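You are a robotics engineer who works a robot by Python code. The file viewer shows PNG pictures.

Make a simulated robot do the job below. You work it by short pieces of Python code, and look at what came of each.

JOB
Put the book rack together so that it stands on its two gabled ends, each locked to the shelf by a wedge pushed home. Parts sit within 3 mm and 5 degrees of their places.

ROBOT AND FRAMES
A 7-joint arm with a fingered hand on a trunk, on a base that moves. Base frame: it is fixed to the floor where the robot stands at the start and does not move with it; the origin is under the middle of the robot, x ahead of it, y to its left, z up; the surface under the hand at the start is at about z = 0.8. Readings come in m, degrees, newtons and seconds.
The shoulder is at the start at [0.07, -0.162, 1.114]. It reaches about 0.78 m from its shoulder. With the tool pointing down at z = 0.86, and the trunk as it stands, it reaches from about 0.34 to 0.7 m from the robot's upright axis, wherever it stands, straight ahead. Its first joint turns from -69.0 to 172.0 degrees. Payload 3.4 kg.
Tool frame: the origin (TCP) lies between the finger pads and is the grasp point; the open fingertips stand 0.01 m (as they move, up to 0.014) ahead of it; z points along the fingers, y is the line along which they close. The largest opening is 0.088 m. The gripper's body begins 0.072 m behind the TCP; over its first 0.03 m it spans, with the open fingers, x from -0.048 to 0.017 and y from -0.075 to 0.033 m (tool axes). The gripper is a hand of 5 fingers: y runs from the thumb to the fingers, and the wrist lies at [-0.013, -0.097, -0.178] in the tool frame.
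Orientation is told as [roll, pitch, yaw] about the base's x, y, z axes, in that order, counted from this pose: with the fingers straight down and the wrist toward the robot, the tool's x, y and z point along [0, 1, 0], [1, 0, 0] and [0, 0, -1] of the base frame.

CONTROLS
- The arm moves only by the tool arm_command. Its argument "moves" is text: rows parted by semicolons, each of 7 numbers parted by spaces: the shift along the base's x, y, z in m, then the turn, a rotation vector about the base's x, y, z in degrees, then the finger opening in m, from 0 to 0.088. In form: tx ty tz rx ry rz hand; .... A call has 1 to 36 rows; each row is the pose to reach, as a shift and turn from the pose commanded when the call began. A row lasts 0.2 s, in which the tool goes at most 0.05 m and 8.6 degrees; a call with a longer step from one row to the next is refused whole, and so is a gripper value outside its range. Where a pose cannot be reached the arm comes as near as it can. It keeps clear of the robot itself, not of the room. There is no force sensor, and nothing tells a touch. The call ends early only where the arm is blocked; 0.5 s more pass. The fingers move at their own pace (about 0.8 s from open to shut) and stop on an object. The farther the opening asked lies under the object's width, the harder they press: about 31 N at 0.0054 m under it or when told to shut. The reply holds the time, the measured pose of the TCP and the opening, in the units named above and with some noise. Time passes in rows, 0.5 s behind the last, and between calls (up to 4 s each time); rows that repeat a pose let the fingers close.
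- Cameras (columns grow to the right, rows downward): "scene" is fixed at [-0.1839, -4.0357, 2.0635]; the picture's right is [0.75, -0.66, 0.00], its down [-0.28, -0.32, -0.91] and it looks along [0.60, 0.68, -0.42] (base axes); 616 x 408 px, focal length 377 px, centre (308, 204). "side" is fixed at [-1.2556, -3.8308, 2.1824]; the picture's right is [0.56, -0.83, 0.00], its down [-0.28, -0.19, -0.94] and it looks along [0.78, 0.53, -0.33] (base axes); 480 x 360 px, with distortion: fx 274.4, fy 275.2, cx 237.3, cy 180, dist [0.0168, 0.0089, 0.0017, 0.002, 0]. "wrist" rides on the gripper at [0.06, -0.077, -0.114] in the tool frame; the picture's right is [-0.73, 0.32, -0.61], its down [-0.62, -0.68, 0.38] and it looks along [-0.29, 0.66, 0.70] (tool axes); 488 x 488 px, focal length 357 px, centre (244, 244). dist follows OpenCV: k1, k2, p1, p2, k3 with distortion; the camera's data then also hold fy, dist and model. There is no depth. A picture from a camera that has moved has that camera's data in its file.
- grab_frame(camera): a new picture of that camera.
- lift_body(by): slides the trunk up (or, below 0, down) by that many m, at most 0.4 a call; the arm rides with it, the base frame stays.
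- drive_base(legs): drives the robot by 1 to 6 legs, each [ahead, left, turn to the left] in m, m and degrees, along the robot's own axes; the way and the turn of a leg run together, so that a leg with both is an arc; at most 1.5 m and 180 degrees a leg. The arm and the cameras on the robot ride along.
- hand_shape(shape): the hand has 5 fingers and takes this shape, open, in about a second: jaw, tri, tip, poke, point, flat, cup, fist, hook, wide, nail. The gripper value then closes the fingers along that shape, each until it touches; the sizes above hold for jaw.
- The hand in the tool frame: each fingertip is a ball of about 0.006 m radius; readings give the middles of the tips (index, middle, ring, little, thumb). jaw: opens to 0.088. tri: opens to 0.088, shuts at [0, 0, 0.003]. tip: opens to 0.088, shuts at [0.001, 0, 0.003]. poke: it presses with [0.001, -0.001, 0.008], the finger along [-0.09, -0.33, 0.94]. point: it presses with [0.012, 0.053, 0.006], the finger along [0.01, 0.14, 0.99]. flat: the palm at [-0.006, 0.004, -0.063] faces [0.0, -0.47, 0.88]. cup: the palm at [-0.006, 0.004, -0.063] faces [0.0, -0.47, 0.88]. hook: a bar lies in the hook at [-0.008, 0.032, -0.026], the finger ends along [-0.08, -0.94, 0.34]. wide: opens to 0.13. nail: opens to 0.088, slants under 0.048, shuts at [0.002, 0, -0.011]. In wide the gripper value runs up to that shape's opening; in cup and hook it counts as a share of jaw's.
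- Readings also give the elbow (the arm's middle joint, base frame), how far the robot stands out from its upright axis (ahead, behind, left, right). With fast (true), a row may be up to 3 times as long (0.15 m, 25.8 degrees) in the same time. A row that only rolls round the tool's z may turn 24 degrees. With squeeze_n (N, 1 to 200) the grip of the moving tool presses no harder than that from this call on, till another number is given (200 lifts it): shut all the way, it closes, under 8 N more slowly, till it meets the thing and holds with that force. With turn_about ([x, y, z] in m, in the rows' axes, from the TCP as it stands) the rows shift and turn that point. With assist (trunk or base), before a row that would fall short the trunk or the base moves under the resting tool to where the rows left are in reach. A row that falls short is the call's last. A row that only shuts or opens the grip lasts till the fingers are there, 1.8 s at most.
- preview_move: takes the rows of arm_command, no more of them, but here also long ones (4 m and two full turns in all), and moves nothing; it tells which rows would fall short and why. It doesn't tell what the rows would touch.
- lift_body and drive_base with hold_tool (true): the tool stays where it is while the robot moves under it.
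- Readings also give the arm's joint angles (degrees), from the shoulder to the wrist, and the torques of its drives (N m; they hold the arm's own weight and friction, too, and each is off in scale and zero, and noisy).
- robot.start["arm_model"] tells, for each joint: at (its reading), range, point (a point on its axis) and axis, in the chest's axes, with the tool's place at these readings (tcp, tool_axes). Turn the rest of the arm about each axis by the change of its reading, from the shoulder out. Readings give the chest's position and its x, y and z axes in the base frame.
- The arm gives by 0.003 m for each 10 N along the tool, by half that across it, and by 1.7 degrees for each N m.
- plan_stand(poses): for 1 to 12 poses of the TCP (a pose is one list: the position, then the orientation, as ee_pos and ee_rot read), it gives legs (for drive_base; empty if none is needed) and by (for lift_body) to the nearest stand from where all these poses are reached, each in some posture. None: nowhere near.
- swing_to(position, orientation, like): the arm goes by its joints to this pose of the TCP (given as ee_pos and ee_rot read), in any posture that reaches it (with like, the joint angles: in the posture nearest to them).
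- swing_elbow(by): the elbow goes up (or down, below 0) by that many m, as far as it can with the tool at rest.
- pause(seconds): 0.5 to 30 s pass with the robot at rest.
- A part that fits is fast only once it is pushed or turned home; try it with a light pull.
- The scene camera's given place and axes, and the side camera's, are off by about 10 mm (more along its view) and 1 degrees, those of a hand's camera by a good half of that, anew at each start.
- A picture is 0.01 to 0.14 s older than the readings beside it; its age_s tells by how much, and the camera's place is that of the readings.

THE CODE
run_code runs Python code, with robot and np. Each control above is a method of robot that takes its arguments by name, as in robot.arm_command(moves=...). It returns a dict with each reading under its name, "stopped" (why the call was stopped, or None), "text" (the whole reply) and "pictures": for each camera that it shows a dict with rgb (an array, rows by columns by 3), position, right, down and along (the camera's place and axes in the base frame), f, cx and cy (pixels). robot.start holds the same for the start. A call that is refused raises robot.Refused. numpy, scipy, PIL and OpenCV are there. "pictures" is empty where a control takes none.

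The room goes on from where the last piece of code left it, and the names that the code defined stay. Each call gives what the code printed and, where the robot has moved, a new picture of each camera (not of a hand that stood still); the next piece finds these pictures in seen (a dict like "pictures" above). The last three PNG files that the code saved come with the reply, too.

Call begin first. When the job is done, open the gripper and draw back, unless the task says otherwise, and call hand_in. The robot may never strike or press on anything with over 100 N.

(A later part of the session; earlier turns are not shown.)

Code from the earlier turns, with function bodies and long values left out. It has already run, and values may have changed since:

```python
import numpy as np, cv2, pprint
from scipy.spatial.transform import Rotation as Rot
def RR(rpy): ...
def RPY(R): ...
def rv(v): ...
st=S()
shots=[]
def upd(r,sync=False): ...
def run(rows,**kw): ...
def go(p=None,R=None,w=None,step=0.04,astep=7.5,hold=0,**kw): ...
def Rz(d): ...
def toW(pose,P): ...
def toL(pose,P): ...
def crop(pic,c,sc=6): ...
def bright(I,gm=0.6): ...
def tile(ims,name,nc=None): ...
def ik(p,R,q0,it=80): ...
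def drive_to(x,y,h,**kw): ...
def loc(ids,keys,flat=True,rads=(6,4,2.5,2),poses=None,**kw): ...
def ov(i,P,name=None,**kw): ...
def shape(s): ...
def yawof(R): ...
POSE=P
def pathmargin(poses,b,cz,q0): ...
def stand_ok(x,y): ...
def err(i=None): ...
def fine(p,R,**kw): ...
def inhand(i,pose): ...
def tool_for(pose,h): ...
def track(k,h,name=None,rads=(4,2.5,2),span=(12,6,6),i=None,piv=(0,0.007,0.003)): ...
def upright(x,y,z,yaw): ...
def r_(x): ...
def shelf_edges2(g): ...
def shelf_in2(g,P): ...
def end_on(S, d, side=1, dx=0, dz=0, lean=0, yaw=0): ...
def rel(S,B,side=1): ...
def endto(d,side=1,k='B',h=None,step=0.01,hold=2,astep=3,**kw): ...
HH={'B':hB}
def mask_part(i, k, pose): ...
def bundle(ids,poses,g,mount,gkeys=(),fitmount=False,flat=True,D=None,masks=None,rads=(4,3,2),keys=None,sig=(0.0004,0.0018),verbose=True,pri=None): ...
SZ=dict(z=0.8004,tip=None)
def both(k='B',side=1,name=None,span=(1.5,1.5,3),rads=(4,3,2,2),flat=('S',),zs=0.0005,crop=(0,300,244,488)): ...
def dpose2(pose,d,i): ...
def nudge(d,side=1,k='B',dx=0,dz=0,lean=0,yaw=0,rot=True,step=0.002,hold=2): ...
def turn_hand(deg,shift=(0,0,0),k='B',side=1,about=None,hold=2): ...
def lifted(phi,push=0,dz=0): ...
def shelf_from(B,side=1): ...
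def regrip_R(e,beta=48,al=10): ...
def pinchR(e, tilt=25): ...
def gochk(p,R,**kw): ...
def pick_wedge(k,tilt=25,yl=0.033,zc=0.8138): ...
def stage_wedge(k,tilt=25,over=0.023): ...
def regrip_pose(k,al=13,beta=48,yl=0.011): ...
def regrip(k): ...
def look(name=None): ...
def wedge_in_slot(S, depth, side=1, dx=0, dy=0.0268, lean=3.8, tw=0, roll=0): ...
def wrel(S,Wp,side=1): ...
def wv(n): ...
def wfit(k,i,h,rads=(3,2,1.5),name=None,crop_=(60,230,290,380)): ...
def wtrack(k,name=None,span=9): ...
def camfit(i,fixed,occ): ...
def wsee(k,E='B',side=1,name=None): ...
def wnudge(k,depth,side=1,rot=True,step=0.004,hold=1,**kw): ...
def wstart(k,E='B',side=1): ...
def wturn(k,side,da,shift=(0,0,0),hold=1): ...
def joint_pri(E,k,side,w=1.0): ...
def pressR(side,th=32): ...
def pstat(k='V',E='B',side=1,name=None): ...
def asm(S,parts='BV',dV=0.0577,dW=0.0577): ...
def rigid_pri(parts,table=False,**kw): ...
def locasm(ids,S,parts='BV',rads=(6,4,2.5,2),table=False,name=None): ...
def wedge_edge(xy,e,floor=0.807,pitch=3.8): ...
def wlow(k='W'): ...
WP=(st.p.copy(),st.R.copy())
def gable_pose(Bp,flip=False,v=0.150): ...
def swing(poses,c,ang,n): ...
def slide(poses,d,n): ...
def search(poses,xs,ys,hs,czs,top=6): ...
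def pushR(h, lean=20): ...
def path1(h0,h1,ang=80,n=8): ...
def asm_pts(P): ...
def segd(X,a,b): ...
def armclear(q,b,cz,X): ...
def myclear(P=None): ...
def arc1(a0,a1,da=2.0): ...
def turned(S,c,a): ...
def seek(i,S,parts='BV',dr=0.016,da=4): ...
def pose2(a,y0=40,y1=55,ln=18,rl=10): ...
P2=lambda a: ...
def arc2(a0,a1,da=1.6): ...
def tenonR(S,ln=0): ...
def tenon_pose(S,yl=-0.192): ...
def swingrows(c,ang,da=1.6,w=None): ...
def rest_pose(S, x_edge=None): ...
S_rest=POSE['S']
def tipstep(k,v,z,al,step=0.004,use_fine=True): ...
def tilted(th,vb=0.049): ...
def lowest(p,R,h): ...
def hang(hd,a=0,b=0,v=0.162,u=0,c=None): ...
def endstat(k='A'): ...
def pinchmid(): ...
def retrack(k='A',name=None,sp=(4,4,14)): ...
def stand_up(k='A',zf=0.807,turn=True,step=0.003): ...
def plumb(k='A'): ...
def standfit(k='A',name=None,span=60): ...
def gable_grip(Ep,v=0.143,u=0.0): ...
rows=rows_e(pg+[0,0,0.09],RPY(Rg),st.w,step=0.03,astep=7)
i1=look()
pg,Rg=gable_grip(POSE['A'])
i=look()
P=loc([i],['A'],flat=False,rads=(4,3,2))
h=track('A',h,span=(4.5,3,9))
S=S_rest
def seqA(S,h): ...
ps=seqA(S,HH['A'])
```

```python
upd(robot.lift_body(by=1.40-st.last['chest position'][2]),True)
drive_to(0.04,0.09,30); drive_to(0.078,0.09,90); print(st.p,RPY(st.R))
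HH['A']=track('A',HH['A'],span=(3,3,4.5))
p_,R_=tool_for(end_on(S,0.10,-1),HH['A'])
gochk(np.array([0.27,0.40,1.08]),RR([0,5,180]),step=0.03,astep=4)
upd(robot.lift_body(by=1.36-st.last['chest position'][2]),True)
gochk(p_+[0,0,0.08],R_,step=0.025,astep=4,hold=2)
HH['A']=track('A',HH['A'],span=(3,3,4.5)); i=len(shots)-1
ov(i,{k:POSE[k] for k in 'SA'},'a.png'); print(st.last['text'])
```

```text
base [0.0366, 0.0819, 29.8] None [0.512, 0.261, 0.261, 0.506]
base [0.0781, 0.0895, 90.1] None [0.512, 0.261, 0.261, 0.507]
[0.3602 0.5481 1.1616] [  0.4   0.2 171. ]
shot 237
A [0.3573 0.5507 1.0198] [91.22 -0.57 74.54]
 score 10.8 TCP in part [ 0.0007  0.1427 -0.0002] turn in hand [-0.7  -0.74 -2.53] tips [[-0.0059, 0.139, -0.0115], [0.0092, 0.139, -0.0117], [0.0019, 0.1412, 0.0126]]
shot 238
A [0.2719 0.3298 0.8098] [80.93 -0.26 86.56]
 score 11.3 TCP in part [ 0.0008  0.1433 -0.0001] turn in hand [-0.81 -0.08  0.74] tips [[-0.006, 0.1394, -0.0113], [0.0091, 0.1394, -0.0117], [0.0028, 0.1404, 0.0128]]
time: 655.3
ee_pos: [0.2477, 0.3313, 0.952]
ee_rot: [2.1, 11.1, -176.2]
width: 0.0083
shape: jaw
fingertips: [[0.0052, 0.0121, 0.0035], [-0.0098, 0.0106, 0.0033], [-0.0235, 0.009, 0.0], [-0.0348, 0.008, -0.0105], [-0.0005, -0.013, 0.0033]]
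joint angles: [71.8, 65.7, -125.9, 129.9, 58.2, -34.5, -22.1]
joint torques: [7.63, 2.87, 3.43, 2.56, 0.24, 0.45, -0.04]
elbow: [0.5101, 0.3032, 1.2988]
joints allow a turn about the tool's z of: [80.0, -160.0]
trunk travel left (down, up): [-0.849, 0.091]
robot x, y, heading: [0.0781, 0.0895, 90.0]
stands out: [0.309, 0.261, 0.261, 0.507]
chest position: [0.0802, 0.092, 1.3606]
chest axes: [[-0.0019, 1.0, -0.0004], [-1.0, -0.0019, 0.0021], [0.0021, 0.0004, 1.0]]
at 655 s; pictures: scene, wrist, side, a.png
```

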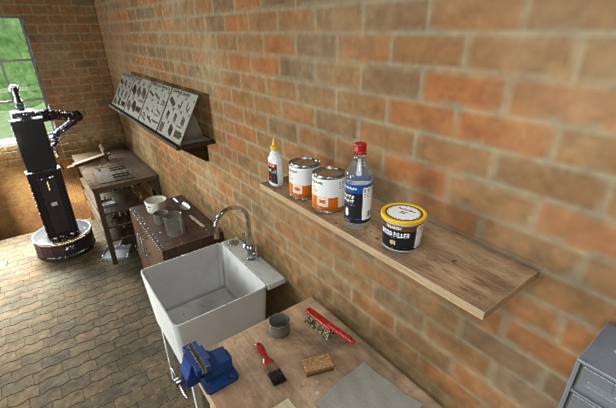

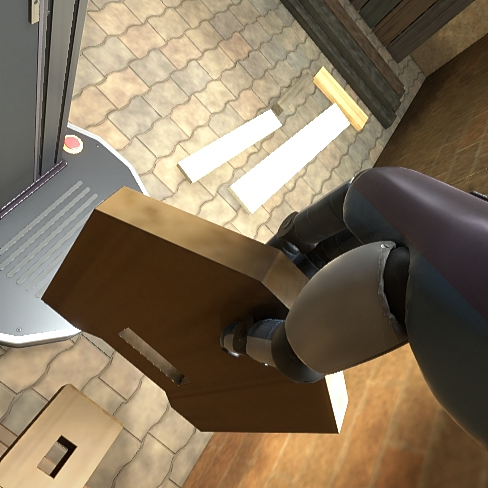

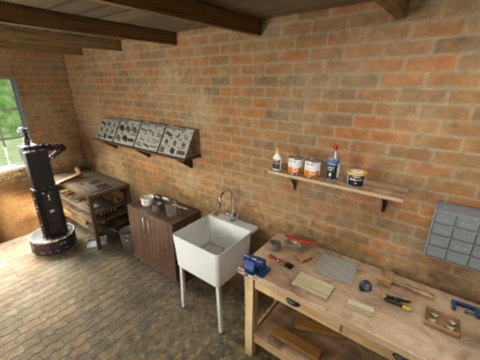

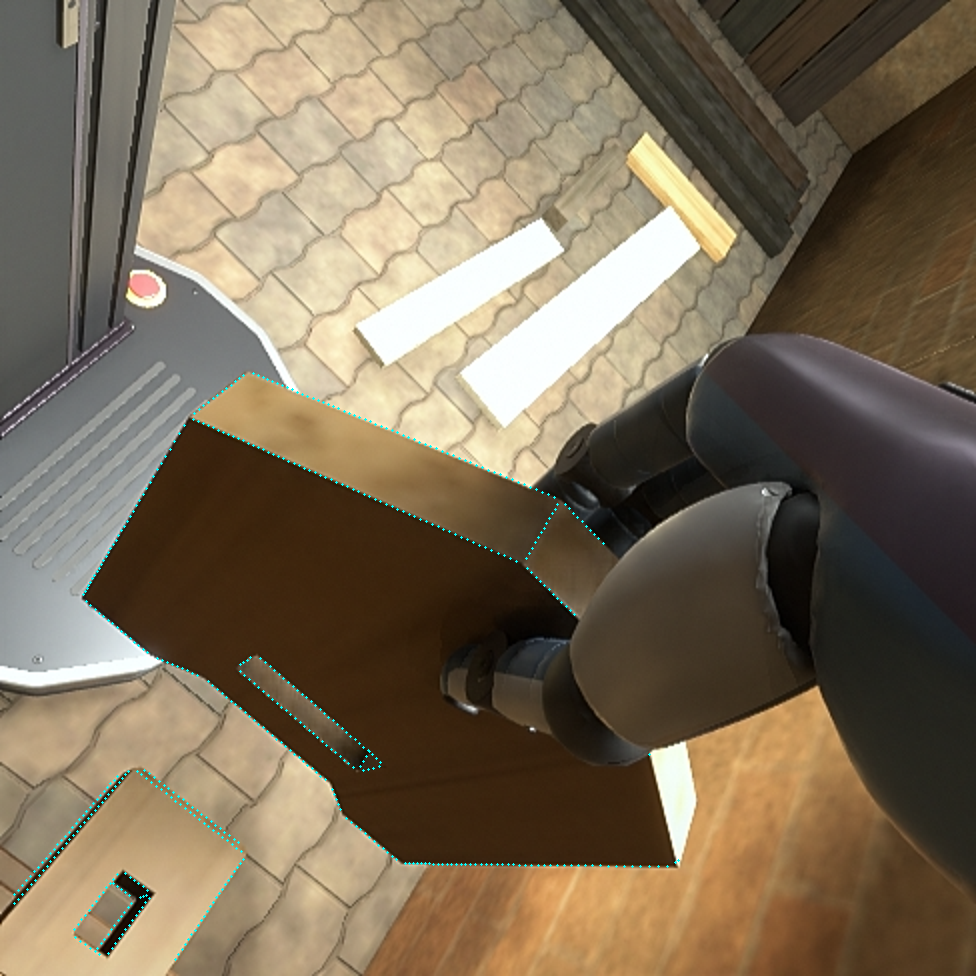

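```python
def both2(k='A',side=-1,name=None,span=(1.5,1.5,3),rads=(4,3,2,2),zs=0.0007,cr=(0,300,244,488)):
    import io,contextlib
    with contextlib.redirect_stdout(io.StringIO()):
        HH[k]=track(k,HH[k],span=span); i=len(shots)-1
        S0=POSE['S']; P={k:POSE[k],'S':S0}; tp=np.array([0,side*0.18,0])
        pri=lambda P,g,m:np.r_[np.degrees(Rot.from_matrix(P['S'][1]@SZ['R'].T).as_rotvec())/[0.15,0.15,0.6],(toW(P['S'],tp)-SZ['tip'])@SZ['R'][:,2]/zs]
        P=loc([i],[k,'S'],poses=P,flat=(),rads=rads,pri=pri)
    m,a=rel(P['S'],P[k],side); HH[k]=inhand(i,dpose2(P[k],-loc.D[0],i))
    print('  shelf moved',(S0[1].T@(toW(P['S'],tp)-toW(S0,tp))*1000).round(2),'normal off %.2f'%((toW(P['S'],tp)-SZ['tip'])@SZ['R'][:,2]*1e3),'yaw %.2f'%yawof(P['S'][1]),'rms %.2f'%bundle.rms,'T',st.last['joint torques'][:4])
    POSE.update(P); both2.i=i
    if name: tile([bright(crop(shots[i],cr,3.2),0.7),ov(i,P,crop=cr,sc=3.2)],name)
    return m,a
SZ['R']=S_rest[1].copy(); SZ['tip']=toW(S_rest,np.array([0,-0.18,0]))
endto(0.09,-1,'A',step=0.015); m,a=both2(rads=(7,4,3,2))
endto(0.072,-1,'A',step=0.006); m,a=both2(name='a.png')
```

```text
mouth: side 1.40 gap 90.82 up 2.94 mm | lean 0.81 roll -0.16 yaw -1.39
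  shelf moved [-1.56 -0.78 -0.76] normal off -0.76 yaw -92.88 rms 0.32 T [7.79, 3.77, 3.13, 2.6]
  mouth: side -0.88 gap 71.84 up 0.85 mm | lean 0.23 roll 0.06 yaw -0.38
  shelf moved [0.4  0.27 0.15] normal off -0.61 yaw -93.00 rms 0.34 T [7.09, 3.14, 2.84, 2.07]
at 658 s; pictures: scene, wrist, side, a.png
```

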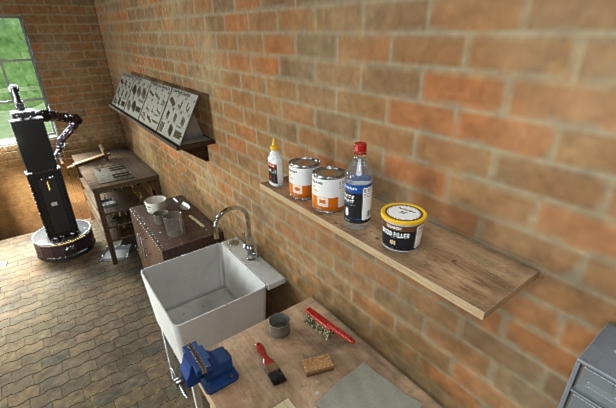

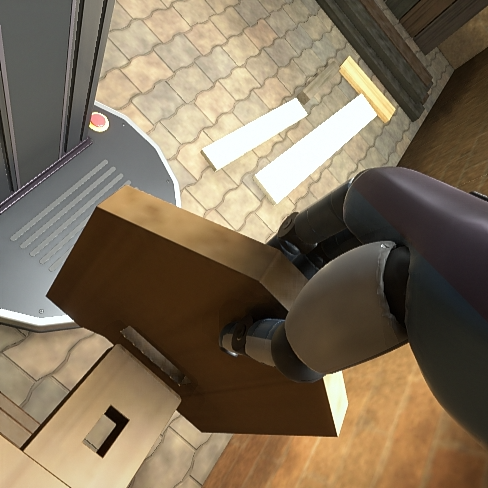

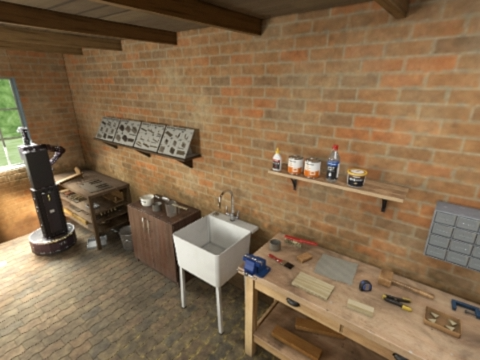

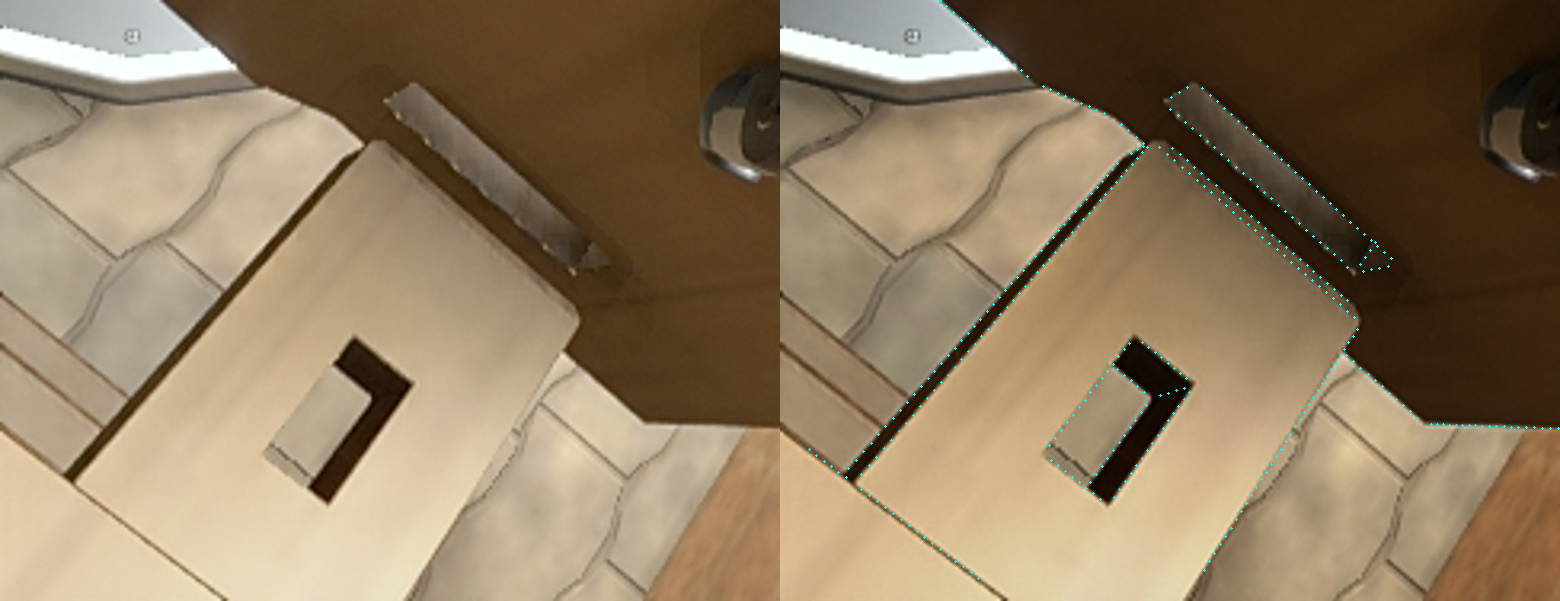

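```python
nudge(0.0655,-1,'A',dz=0.0006,step=0.003,hold=1); m,a=both2()
for n in range(3):
    if abs(m[0])<0.0007 and -0.0001<m[2]<0.0012: break
    nudge(m[1]-0.0007,-1,'A',dz=0.0006,step=0.002,hold=1); m,a=both2()
nudge(0.058,-1,'A',dz=0.0006,rot=False,step=0.002,hold=1); m,a=both2(name='a.png')
```

```text
mouth: side -0.19 gap 66.06 up -0.18 mm | lean -0.33 roll 0.03 yaw 0.01
  shelf moved [ 1.26 -0.3   0.51] normal off -0.10 yaw -92.82 rms 0.33 T [7.62, 3.98, 2.88, 2.02]
  mouth: side 0.09 gap 64.49 up 1.20 mm | lean 0.16 roll -0.25 yaw 0.01
  shelf moved [-0.92  0.75 -0.35] normal off -0.45 yaw -92.92 rms 0.32 T [6.82, 3.99, 3.01, 2.32]
  mouth: side -0.01 gap 57.86 up 0.69 mm | lean 0.43 roll 0.33 yaw -0.05
  shelf moved [-0.38 -0.05 -0.47] normal off -0.92 yaw -92.99 rms 0.34 T [7.0, 4.3, 3.4, 2.2]
at 661 s; pictures: scene, wrist, side, a.png
```

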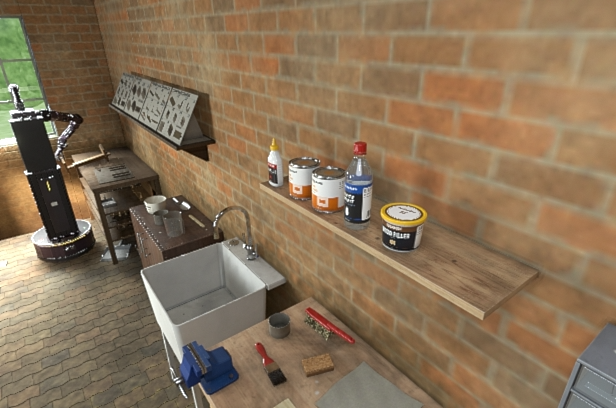

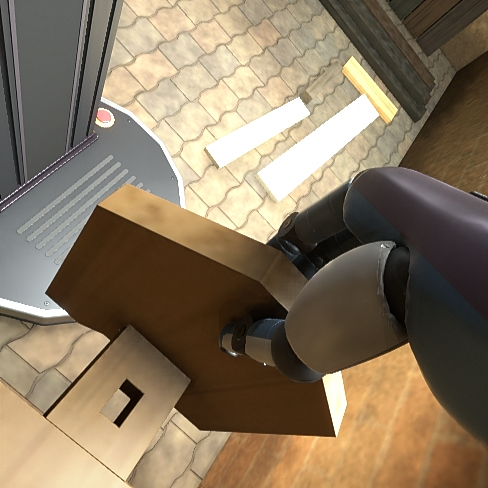

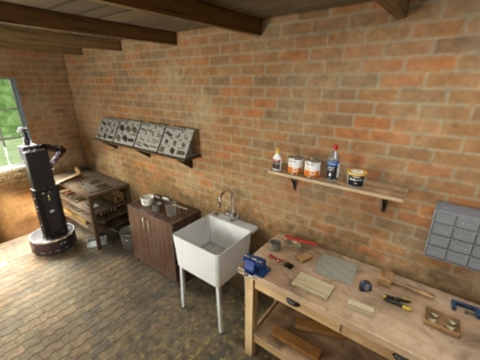

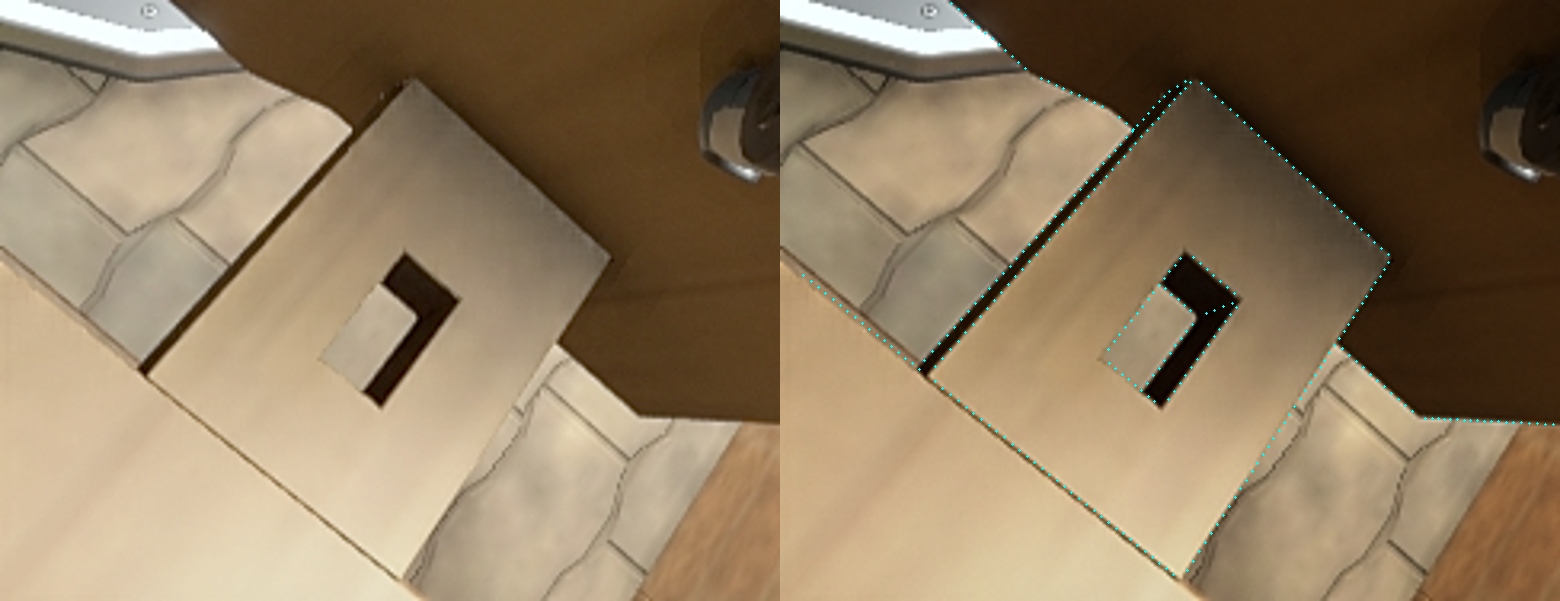

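```python
def slide_on(nmax=5,stepd=0.006):
    global m,a
    tp=np.array([0,-0.18,0])
    for n in range(nmax):
        S0=POSE['S']; g0_=m[1]; d=min(stepd,m[1]+0.001)
        go(st.p+S0[1][:,1]*d,step=0.003,hold=1); m,a=both2(name='a.png')
        mv=(S0[1].T@(toW(POSE['S'],tp)-toW(S0,tp)))[1]
        if abs(a[0])>2 or mv>0.002 or m[1]<0.001 or g0_-m[1]<d*0.4: break
slide_on(5)
```

```text
mouth: side 0.09 gap 52.34 up 0.60 mm | lean 0.71 roll -0.02 yaw -0.20
  shelf moved [-0.03 -0.89  0.57] normal off -0.36 yaw -92.97 rms 0.32 T [7.84, 4.36, 3.31, 2.02]
  mouth: side -0.00 gap 46.74 up -0.61 mm | lean 0.54 roll -0.21 yaw -0.09
  shelf moved [ 0.8  -0.75 -0.26] normal off -0.61 yaw -92.94 rms 0.36 T [7.22, 4.44, 3.21, 2.34]
  mouth: side 0.09 gap 40.89 up 0.10 mm | lean 0.46 roll 0.18 yaw 0.07
  shelf moved [ 0.16  2.05 -0.21] normal off -0.83 yaw -93.17 rms 0.34 T [7.5, 4.51, 3.26, 2.07]
at 663 s; pictures: scene, wrist, side, a.png
```

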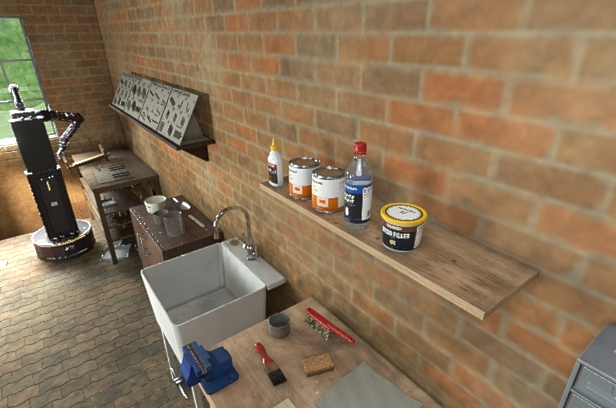

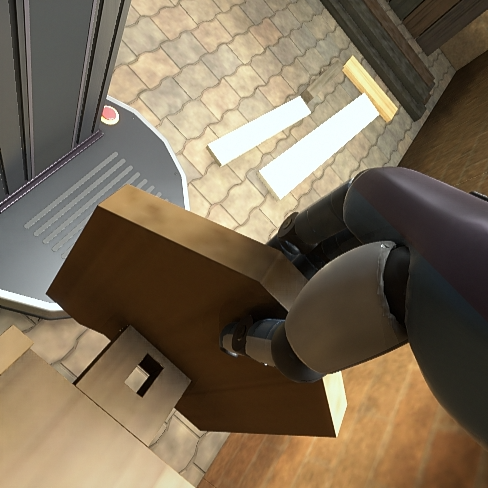

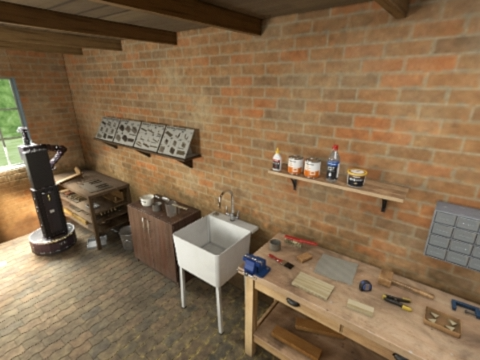

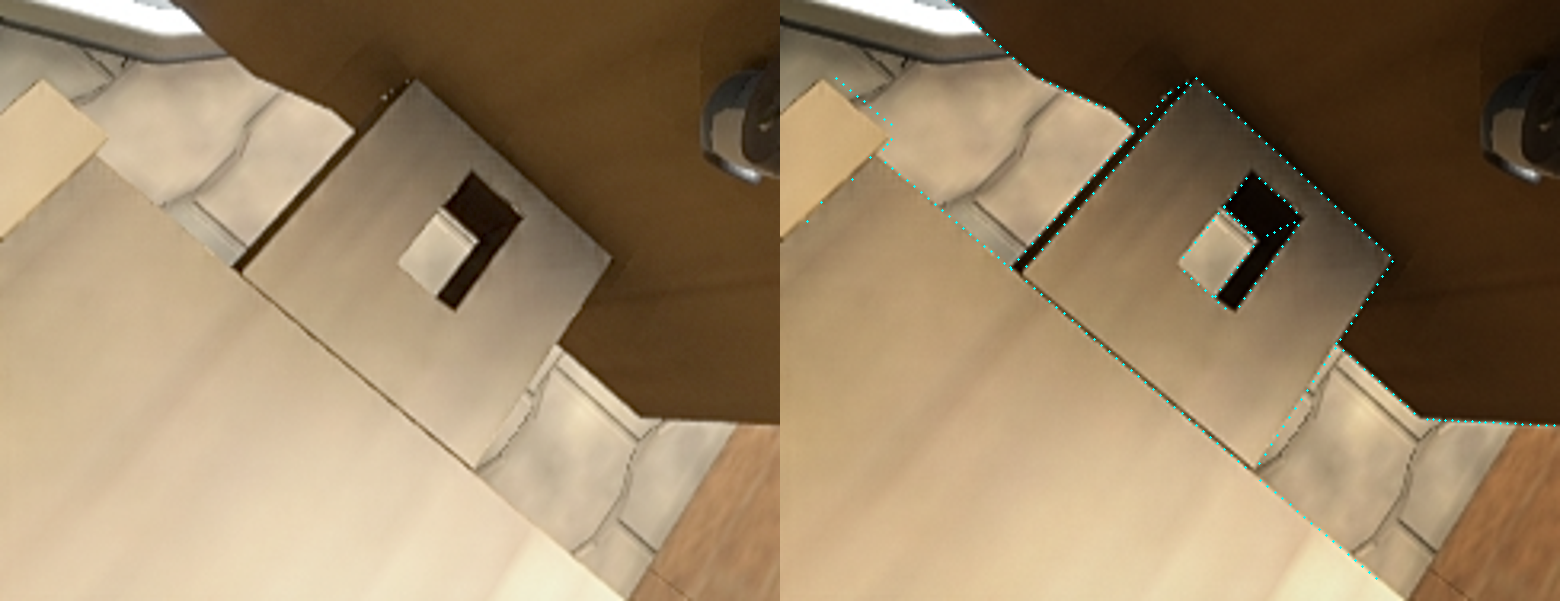

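```python
def slide_on(nmax=5,stepd=0.006):
    global m,a
    for n in range(nmax):
        S0=POSE['S']; g0_=m[1]; d=min(stepd,m[1]+0.001)
        go(st.p+S0[1][:,1]*d,step=0.003,hold=1); m,a=both2(name='a.png')
        if abs(a[0])>2 or m[1]<0.001 or g0_-m[1]<d*0.5: break
slide_on(7)
```

```text
mouth: side -0.05 gap 35.07 up -0.02 mm | lean 0.77 roll -0.01 yaw 0.88
  shelf moved [-2.17 -1.37  0.43] normal off -0.40 yaw -93.10 rms 0.35 T [7.5, 3.83, 3.39, 2.39]
  mouth: side -0.14 gap 28.69 up 0.21 mm | lean 1.07 roll -0.02 yaw 0.95
  shelf moved [ 2.4  -0.44  0.39] normal off -0.01 yaw -93.04 rms 0.35 T [6.54, 4.54, 2.85, 2.02]
  mouth: side 0.10 gap 22.38 up -0.14 mm | lean 0.89 roll 0.22 yaw 0.81
  shelf moved [ 0.01  1.44 -0.08] normal off -0.10 yaw -93.09 rms 0.38 T [7.04, 3.76, 2.96, 1.64]
  mouth: side 0.26 gap 17.41 up -0.60 mm | lean 1.16 roll -0.09 yaw 0.67
  shelf moved [-0.88 -0.63 -0.4 ] normal off -0.50 yaw -92.96 rms 0.44 T [7.43, 3.84, 3.52, 1.63]
  mouth: side 0.36 gap 10.96 up -0.28 mm | lean 1.05 roll -0.09 yaw 0.50
  shelf moved [ 0.39 -0.57  0.61] normal off 0.12 yaw -92.96 rms 0.40 T [5.86, 4.37, 3.01, 1.61]
  mouth: side 0.31 gap 5.00 up 0.12 mm | lean 0.64 roll -0.08 yaw 0.43
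  shelf moved [-0.84 -0.64 -0.27] normal off -0.15 yaw -93.03 rms 0.39 T [6.73, 4.14, 3.43, 1.6]
  mouth: side 0.19 gap 1.33 up -0.31 mm | lean 1.77 roll -0.09 yaw 0.35
  shelf moved [ 0.09  1.28 -0.43] normal off -0.58 yaw -93.10 rms 0.37 T [5.97, 4.94, 3.48, 1.4]
at 669 s; pictures: scene, wrist, side, a.png
```

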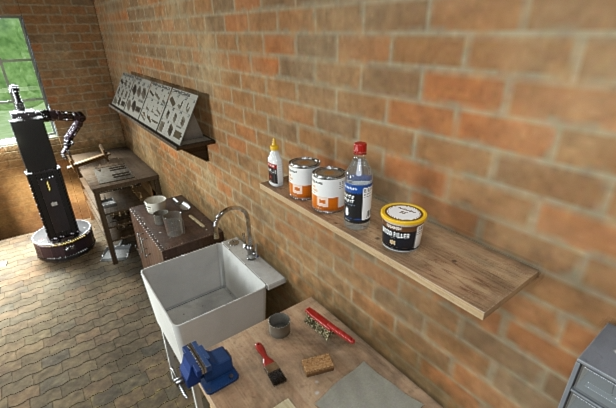

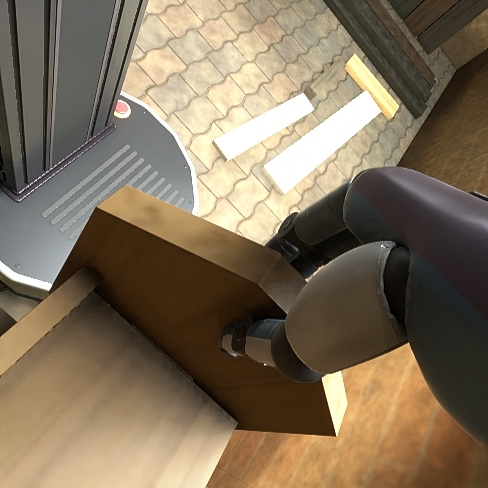

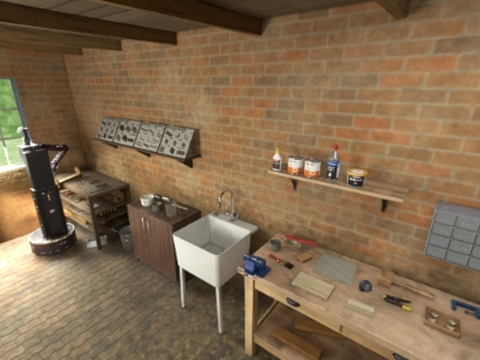

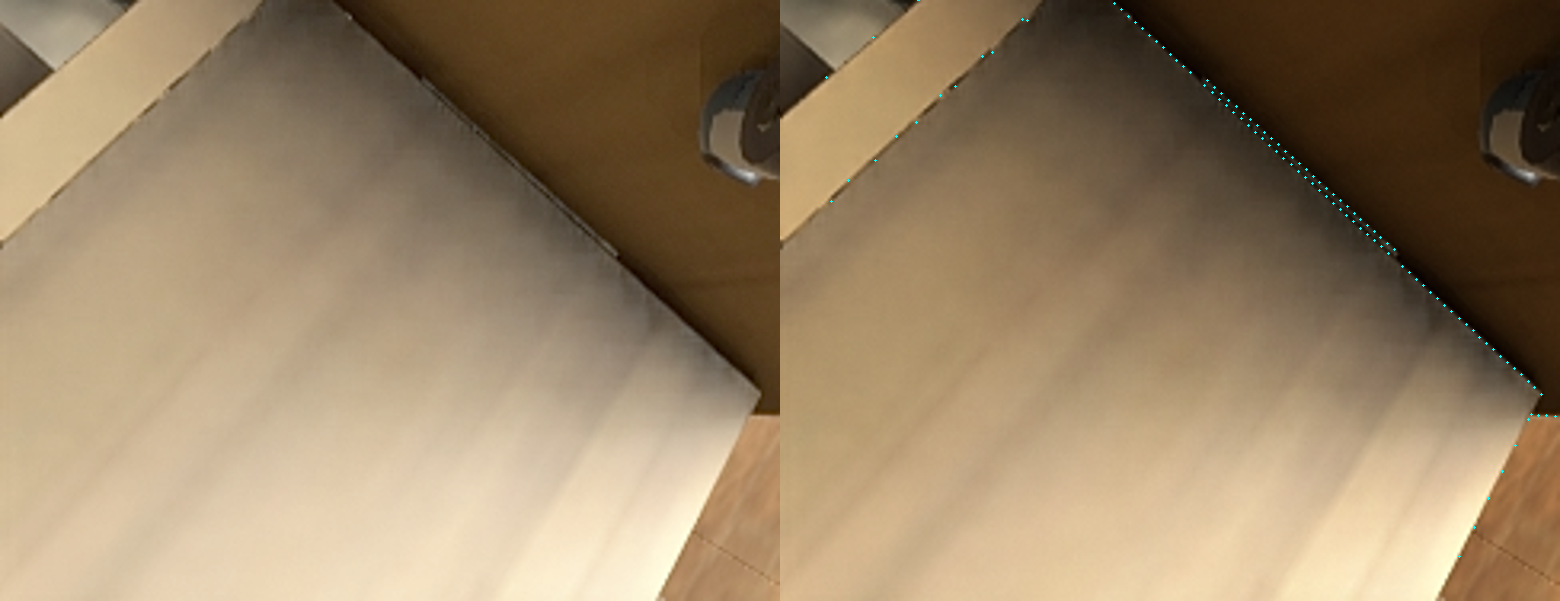

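```python
turn_hand([-1.3,0,0],shift=(0,-0.0005,0.0004),k='A',side=-1,hold=1); m,a=both2()
def follow(Qr,piv,shift=(0,0,0),step=0.004,astep=0.7,name=None):
    sh=np.array(shift,float); S=POSE['S']
    gochk(piv+Qr@(st.p-piv)+sh,Qr@st.R,step=step,astep=astep,hold=1)
    POSE['S']=(piv+Qr@(S[0]-piv)+sh,Qr@S[1]); SZ['R']=POSE['S'][1].copy(); SZ['tip']=toW(POSE['S'],np.array([0,-0.18,0]))
    m,a=both2(name=name,zs=0.003,rads=(6,4,3,2))
    f=toW(POSE['A'],np.array([[0.075,0,0.009],[-0.075,0,0.009]])); print('   A feet',f.round(4).tolist(),'tilt %.2f'%np.degrees(np.arcsin(POSE['S'][1][2,1])),'err',err()[0].round(4))
    return m,a
S=POSE['S']; cB=toW(asm(S)['B'],np.array([0,0,0.009])); cB[2]=0.801; sd_=S[1][:,0]*[1,1,0]; dx_=S[1][:,1]*[1,1,0]; dx_/=np.linalg.norm(dx_)
m,a=follow(rv(-sd_*5.3),cB)
m,a=follow(rv(-sd_*5.9),cB,name='a.png')
```

```text
mouth: side 0.17 gap 0.28 up -0.42 mm | lean 1.45 roll -0.15 yaw -0.07
  shelf moved [-0.16  0.3   0.35] normal off -0.23 yaw -93.09 rms 0.38 T [7.23, 4.57, 3.68, 1.89]
  mouth: side -0.01 gap 0.58 up -0.04 mm | lean 1.63 roll -0.18 yaw -0.08
  shelf moved [ 0.37  0.   -0.59] normal off -0.59 yaw -93.13 rms 0.36 T [6.37, 4.95, 3.9, 1.81]
   A feet [[0.3779, 0.4018, 0.7788], [0.3696, 0.2519, 0.7785]] tilt 4.59 err [-0.0005  0.0001 -0.0009]
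  mouth: side -0.00 gap -2.59 up -0.06 mm | lean 1.15 roll -0.10 yaw 0.02
  shelf moved [ 1.16 -1.96  0.03] normal off 0.03 yaw -93.14 rms 0.41 T [4.79, 4.88, 4.09, 0.73]
   A feet [[0.3787, 0.4005, 0.8097], [0.3706, 0.2506, 0.8097]] tilt -1.31 err [ 0.0003 -0.0008 -0.0003]
at 674 s; pictures: scene, wrist, side, a.png
```

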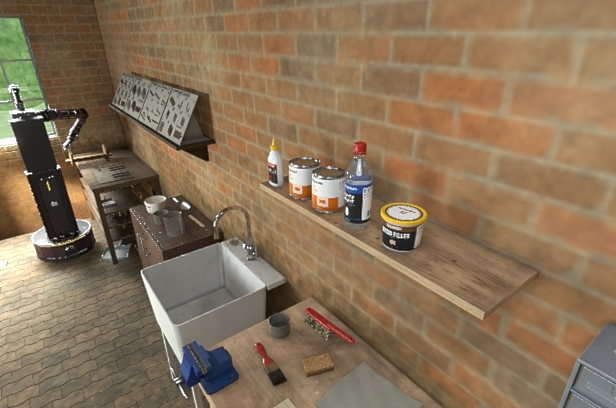

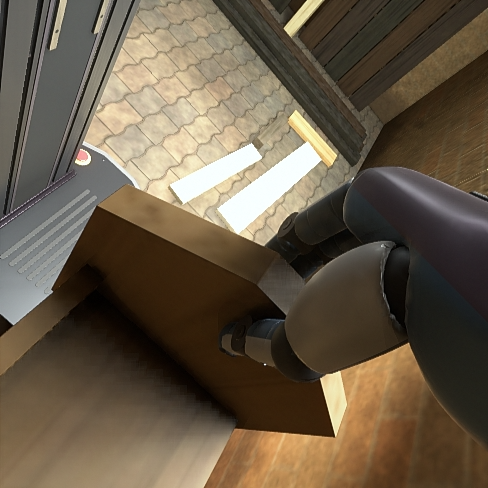

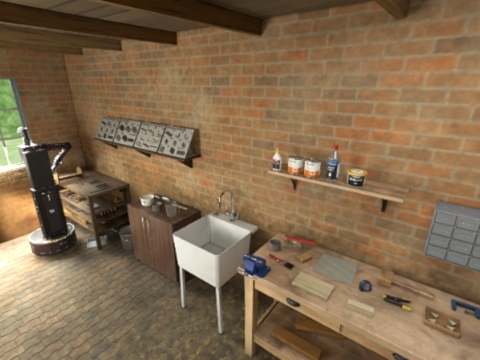

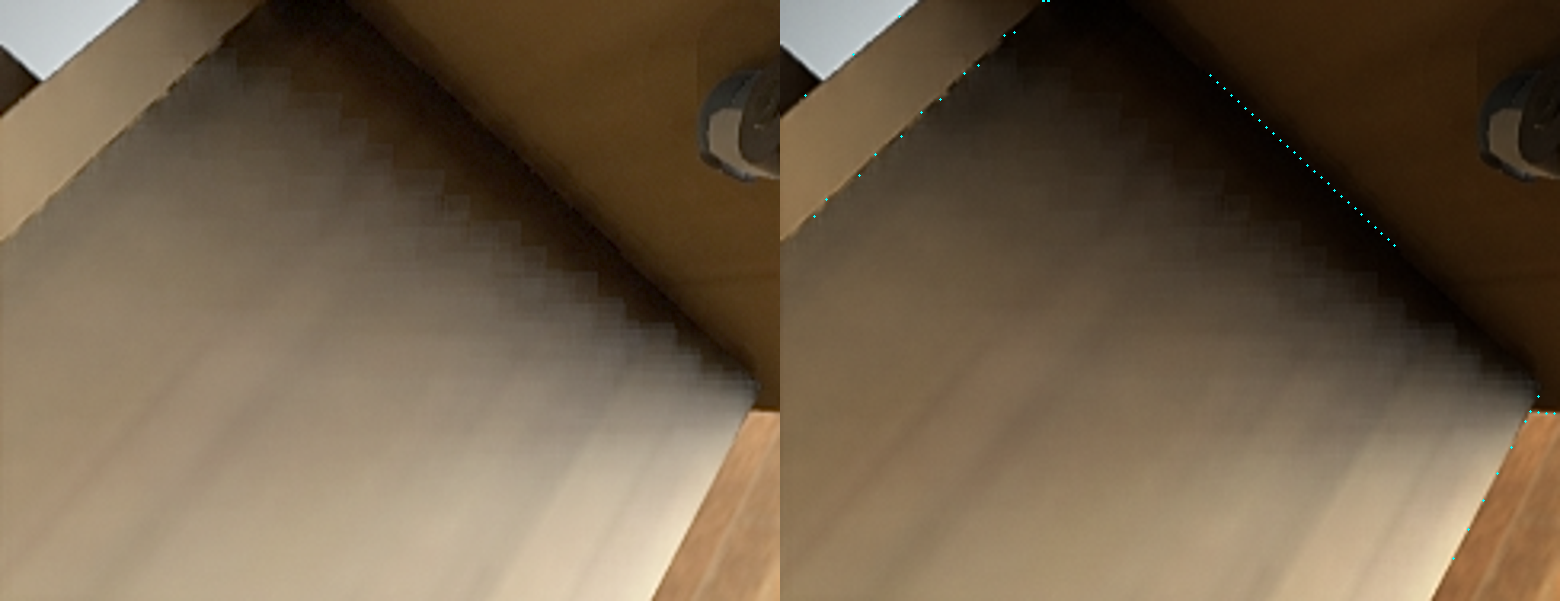

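```python
for d in (0.02,0.04,0.05):
    m,a=follow(np.eye(3),cB,dx_*d,step=0.005,name='a.png'); print(st.last['joint angles'],myclear())
    if abs(a[0])>4 or POSE['A'][0][2]<0.803: break
```

```text
mouth: side -0.19 gap 0.05 up 0.16 mm | lean 1.78 roll -0.17 yaw 0.14
  shelf moved [-0.46  1.06  0.3 ] normal off 0.30 yaw -93.25 rms 0.41 T [4.48, 5.54, 3.85, 0.22]
   A feet [[0.3965, 0.3998, 0.8104], [0.3884, 0.2499, 0.8102]] tilt -1.32 err [-0.0006 -0.0013 -0.0004]
[65.6, 87.7, -116.1, 110.3, 117.8, -40.4, -101.6] [0.321 0.182 0.116 0.152]
  mouth: side -0.28 gap 0.05 up -0.01 mm | lean 1.99 roll -0.24 yaw 0.28
  shelf moved [-0.63 -0.19  0.16] normal off 0.16 yaw -93.65 rms 0.42 T [4.23, 6.71, 4.28, -0.4]
   A feet [[0.4364, 0.398, 0.8104], [0.4276, 0.2482, 0.8101]] tilt -1.32 err [-0.0003 -0.001  -0.0002]
[64.8, 89.6, -114.9, 103.3, 124.8, -45.6, -112.1] [0.328 0.155 0.116 0.144]
  mouth: side -0.31 gap 0.05 up -0.08 mm | lean 2.10 roll -0.18 yaw 0.31
  shelf moved [-0.12 -1.2  -1.42] normal off -1.42 yaw -93.81 rms 0.43 T [5.08, 7.47, 4.47, -0.62]
   A feet [[0.4852, 0.3954, 0.8089], [0.4761, 0.2456, 0.8087]] tilt -1.33 err [-0.0005 -0.001  -0.0012]
[63.7, 90.3, -114.0, 93.0, 132.1, -52.3, -123.5] [0.33  0.127 0.116 0.107]
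at 680 s; pictures: scene, wrist, side, a.png
```

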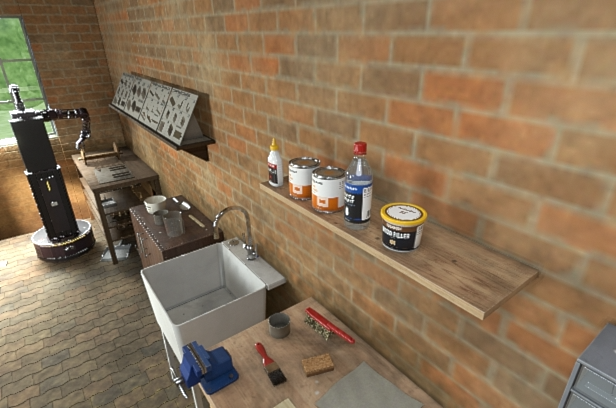

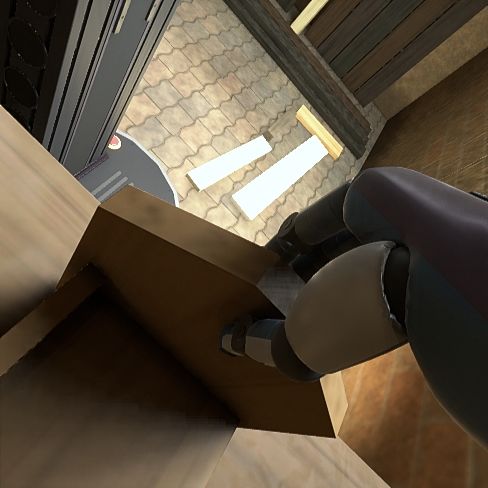

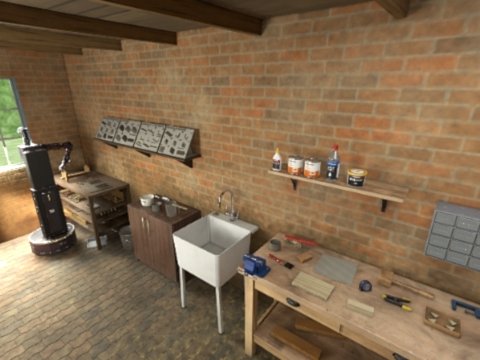

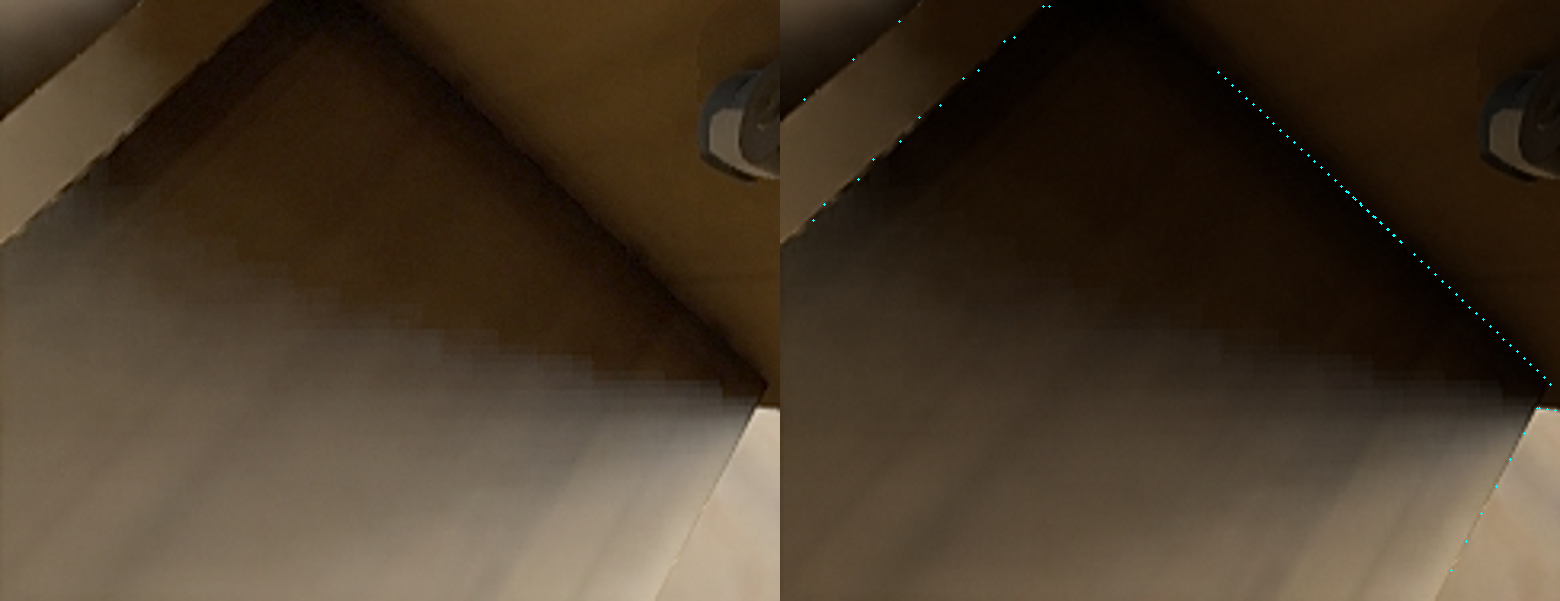

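```python
turn_hand([-1.5,0,0],shift=(0,0.0012,0),k='A',side=-1,hold=1); m,a=both2(zs=0.003)
S=POSE['S']; cB=toW(asm(S)['B'],np.array([0,0,-0.009])); cB[2]=0.801
m,a=follow(rv(sd_*1.1),cB,step=0.002)
for n in range(3):
    z0=POSE['A'][0][2]
    m,a=follow(rv(sd_*0.3),cB,step=0.002)
    if POSE['A'][0][2]<0.8015 or err()[0][2]>0.0015: break
go(hold=2,squeeze_n=10); go(w=0.022,hold=2); go(w=0.045,hold=3)
i1=look(); go(st.p+[0,0,0.06],step=0.012,hold=1); i=look()
Sg=(np.r_[POSE['S'][0][:2],0.846],Rz(yawof(POSE['S'][1])))
P=loc([i1,i],['S','A'],flat=('S',),poses={'S':Sg,'A':POSE['A']},rads=(6,4,3,2),pri=joint_pri('A',None,-1,0.3)); rel(P['S'],P['A'],-1); ov(i,P,'a.png'); POSE.update(P)
```

```text
mouth: side 0.02 gap -1.00 up 0.03 mm | lean 0.60 roll -0.26 yaw 0.17
  shelf moved [-1.18  1.32  1.74] normal off 0.33 yaw -93.77 rms 0.43 T [3.86, 6.88, 4.09, -0.86]
  mouth: side -0.04 gap -1.33 up 0.10 mm | lean 0.95 roll -0.22 yaw 0.09
  shelf moved [ 0.65 -0.86  0.59] normal off 0.59 yaw -93.80 rms 0.42 T [4.09, 6.66, 4.3, -0.51]
   A feet [[0.4884, 0.396, 0.8053], [0.4787, 0.2462, 0.805]] tilt -0.23 err [ 0.0004 -0.0005  0.0004]
  mouth: side -0.09 gap -0.86 up 0.14 mm | lean 0.49 roll -0.17 yaw 0.15
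  shelf moved [ 0.26  0.33 -1.05] normal off -1.05 yaw -93.83 rms 0.43 T [4.19, 7.26, 4.42, -0.7]
   A feet [[0.4886, 0.3956, 0.8025], [0.479, 0.2458, 0.8023]] tilt 0.07 err [-0.0002 -0.0007 -0.0003]
  mouth: side -0.04 gap -3.37 up 0.23 mm | lean 0.43 roll -0.27 yaw 0.13
  shelf moved [ 0.82 -1.12  0.89] normal off 0.89 yaw -93.80 rms 0.42 T [4.61, 6.97, 4.12, -0.19]
   A feet [[0.4899, 0.3949, 0.802], [0.4804, 0.2451, 0.8015]] tilt 0.36 err [ 0.0004 -0.0013  0.0006]
  mouth: side -0.10 gap -1.91 up 0.36 mm | lean 0.64 roll -0.23 yaw 0.25
  shelf moved [-1.05  1.63  0.99] normal off 0.99 yaw -93.98 rms 0.42 T [3.24, 5.24, 3.35, -0.71]
   A feet [[0.49, 0.3957, 0.8014], [0.4803, 0.2459, 0.801]] tilt 0.66 err [ 0.0009 -0.0006  0.0016]
shot 265
shot 266
S [0.6331 0.3106 0.8465] [ -0.    -0.   -93.79]
A [0.476  0.321  0.8018] [89.95 -0.05 87.38]
  mouth: side 0.10 gap -1.51 up 0.34 mm | lean -0.05 roll -0.05 yaw 1.17
at 690 s; pictures: scene, wrist, side, a.png
```

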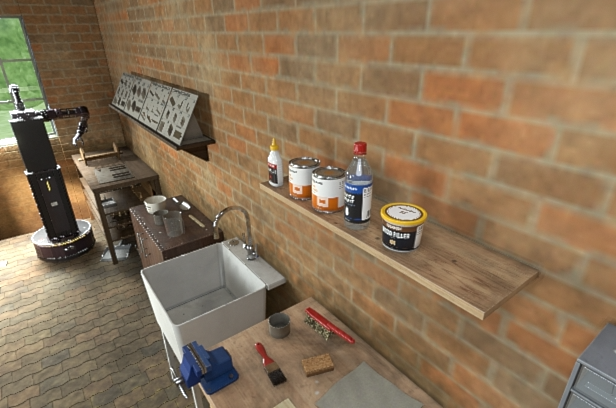

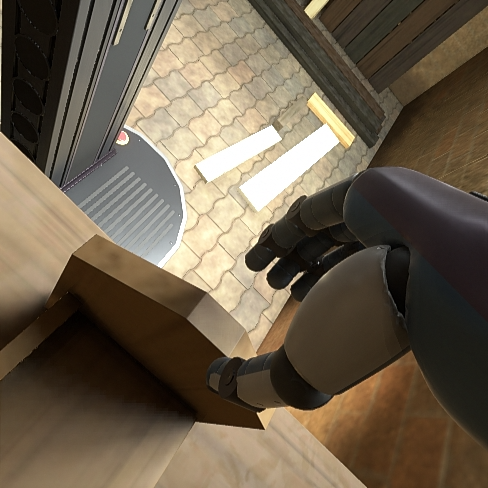

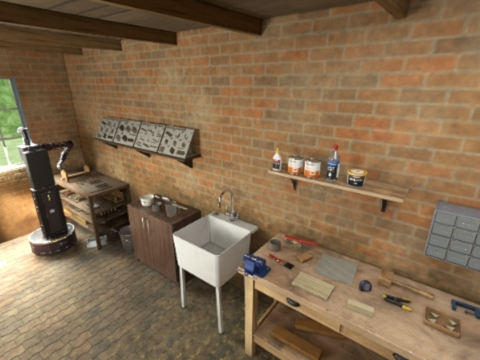

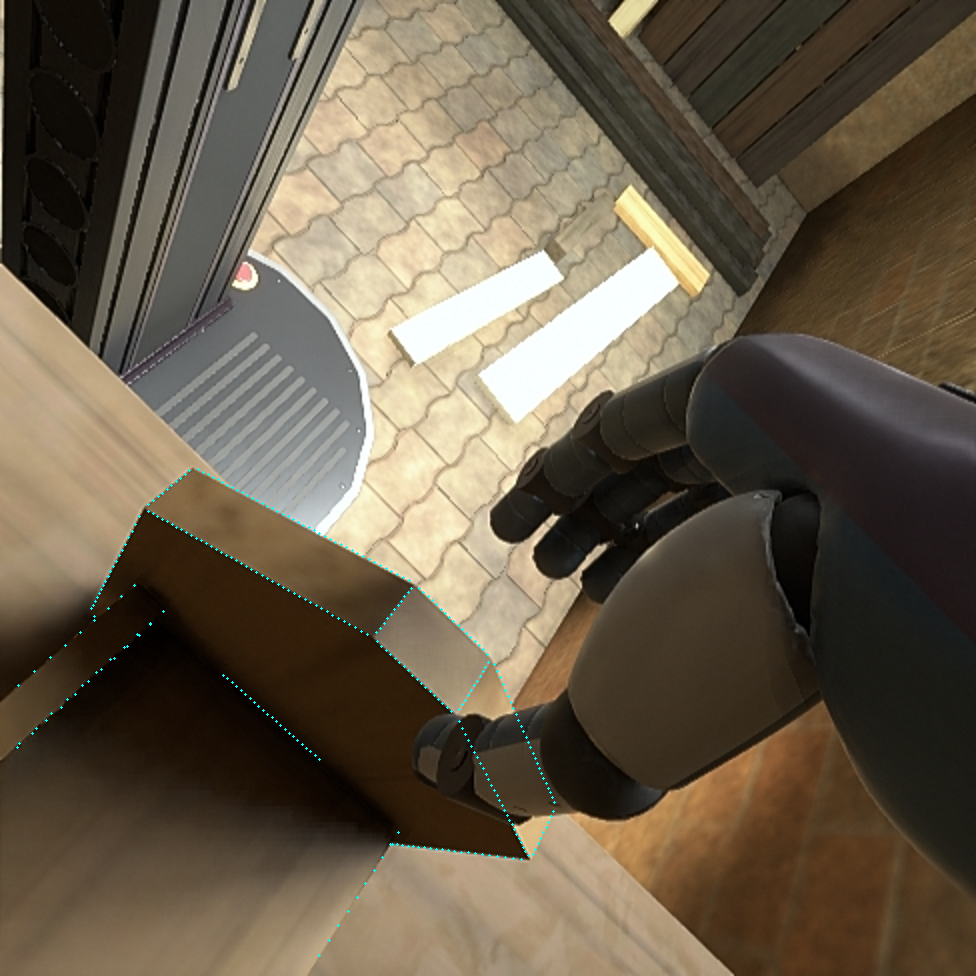

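```python
gochk(np.array([0.42,0.36,1.11]),[0,0,160],step=0.03)
gochk(np.array([0.25,0.50,1.13]),[0,0,115],step=0.035)
shape('tip'); go(w=0.03,hold=1)
drive_to(0.04,0.09,0); drive_to(0.045,-0.10,0); print(st.p,RPY(st.R),st.last['joint angles'])
gochk(np.array([0.53,-0.10,1.16]),[0,0,20],step=0.035)
upd(robot.lift_body(by=1.12-st.last['chest position'][2]),True); print(st.p,st.last['joint angles'])
print(RPY(WP[1]),WP[0])
i=look(); ov(i,{'W':POSE['W']},'a.png')
```

```text
base [0.04, 0.0894, 1.2] None [0.45, 0.261, 0.261, 0.511]
base [0.0439, -0.104, -0.0] None [0.451, 0.261, 0.261, 0.51]
[ 0.4516 -0.2716  1.1282] [-0.   0.1 25.1] [74.9, 71.8, -86.0, 136.5, 52.8, -59.2, 47.8]
[ 0.5301 -0.1007  0.9226] [93.2, 32.0, -98.0, 117.0, 54.1, -69.1, 73.4]
[39.8687 -5.8826  3.8488] [ 0.5254 -0.0415  0.8203]
shot 267
at 710 s; pictures: scene, wrist, side, a.png
```

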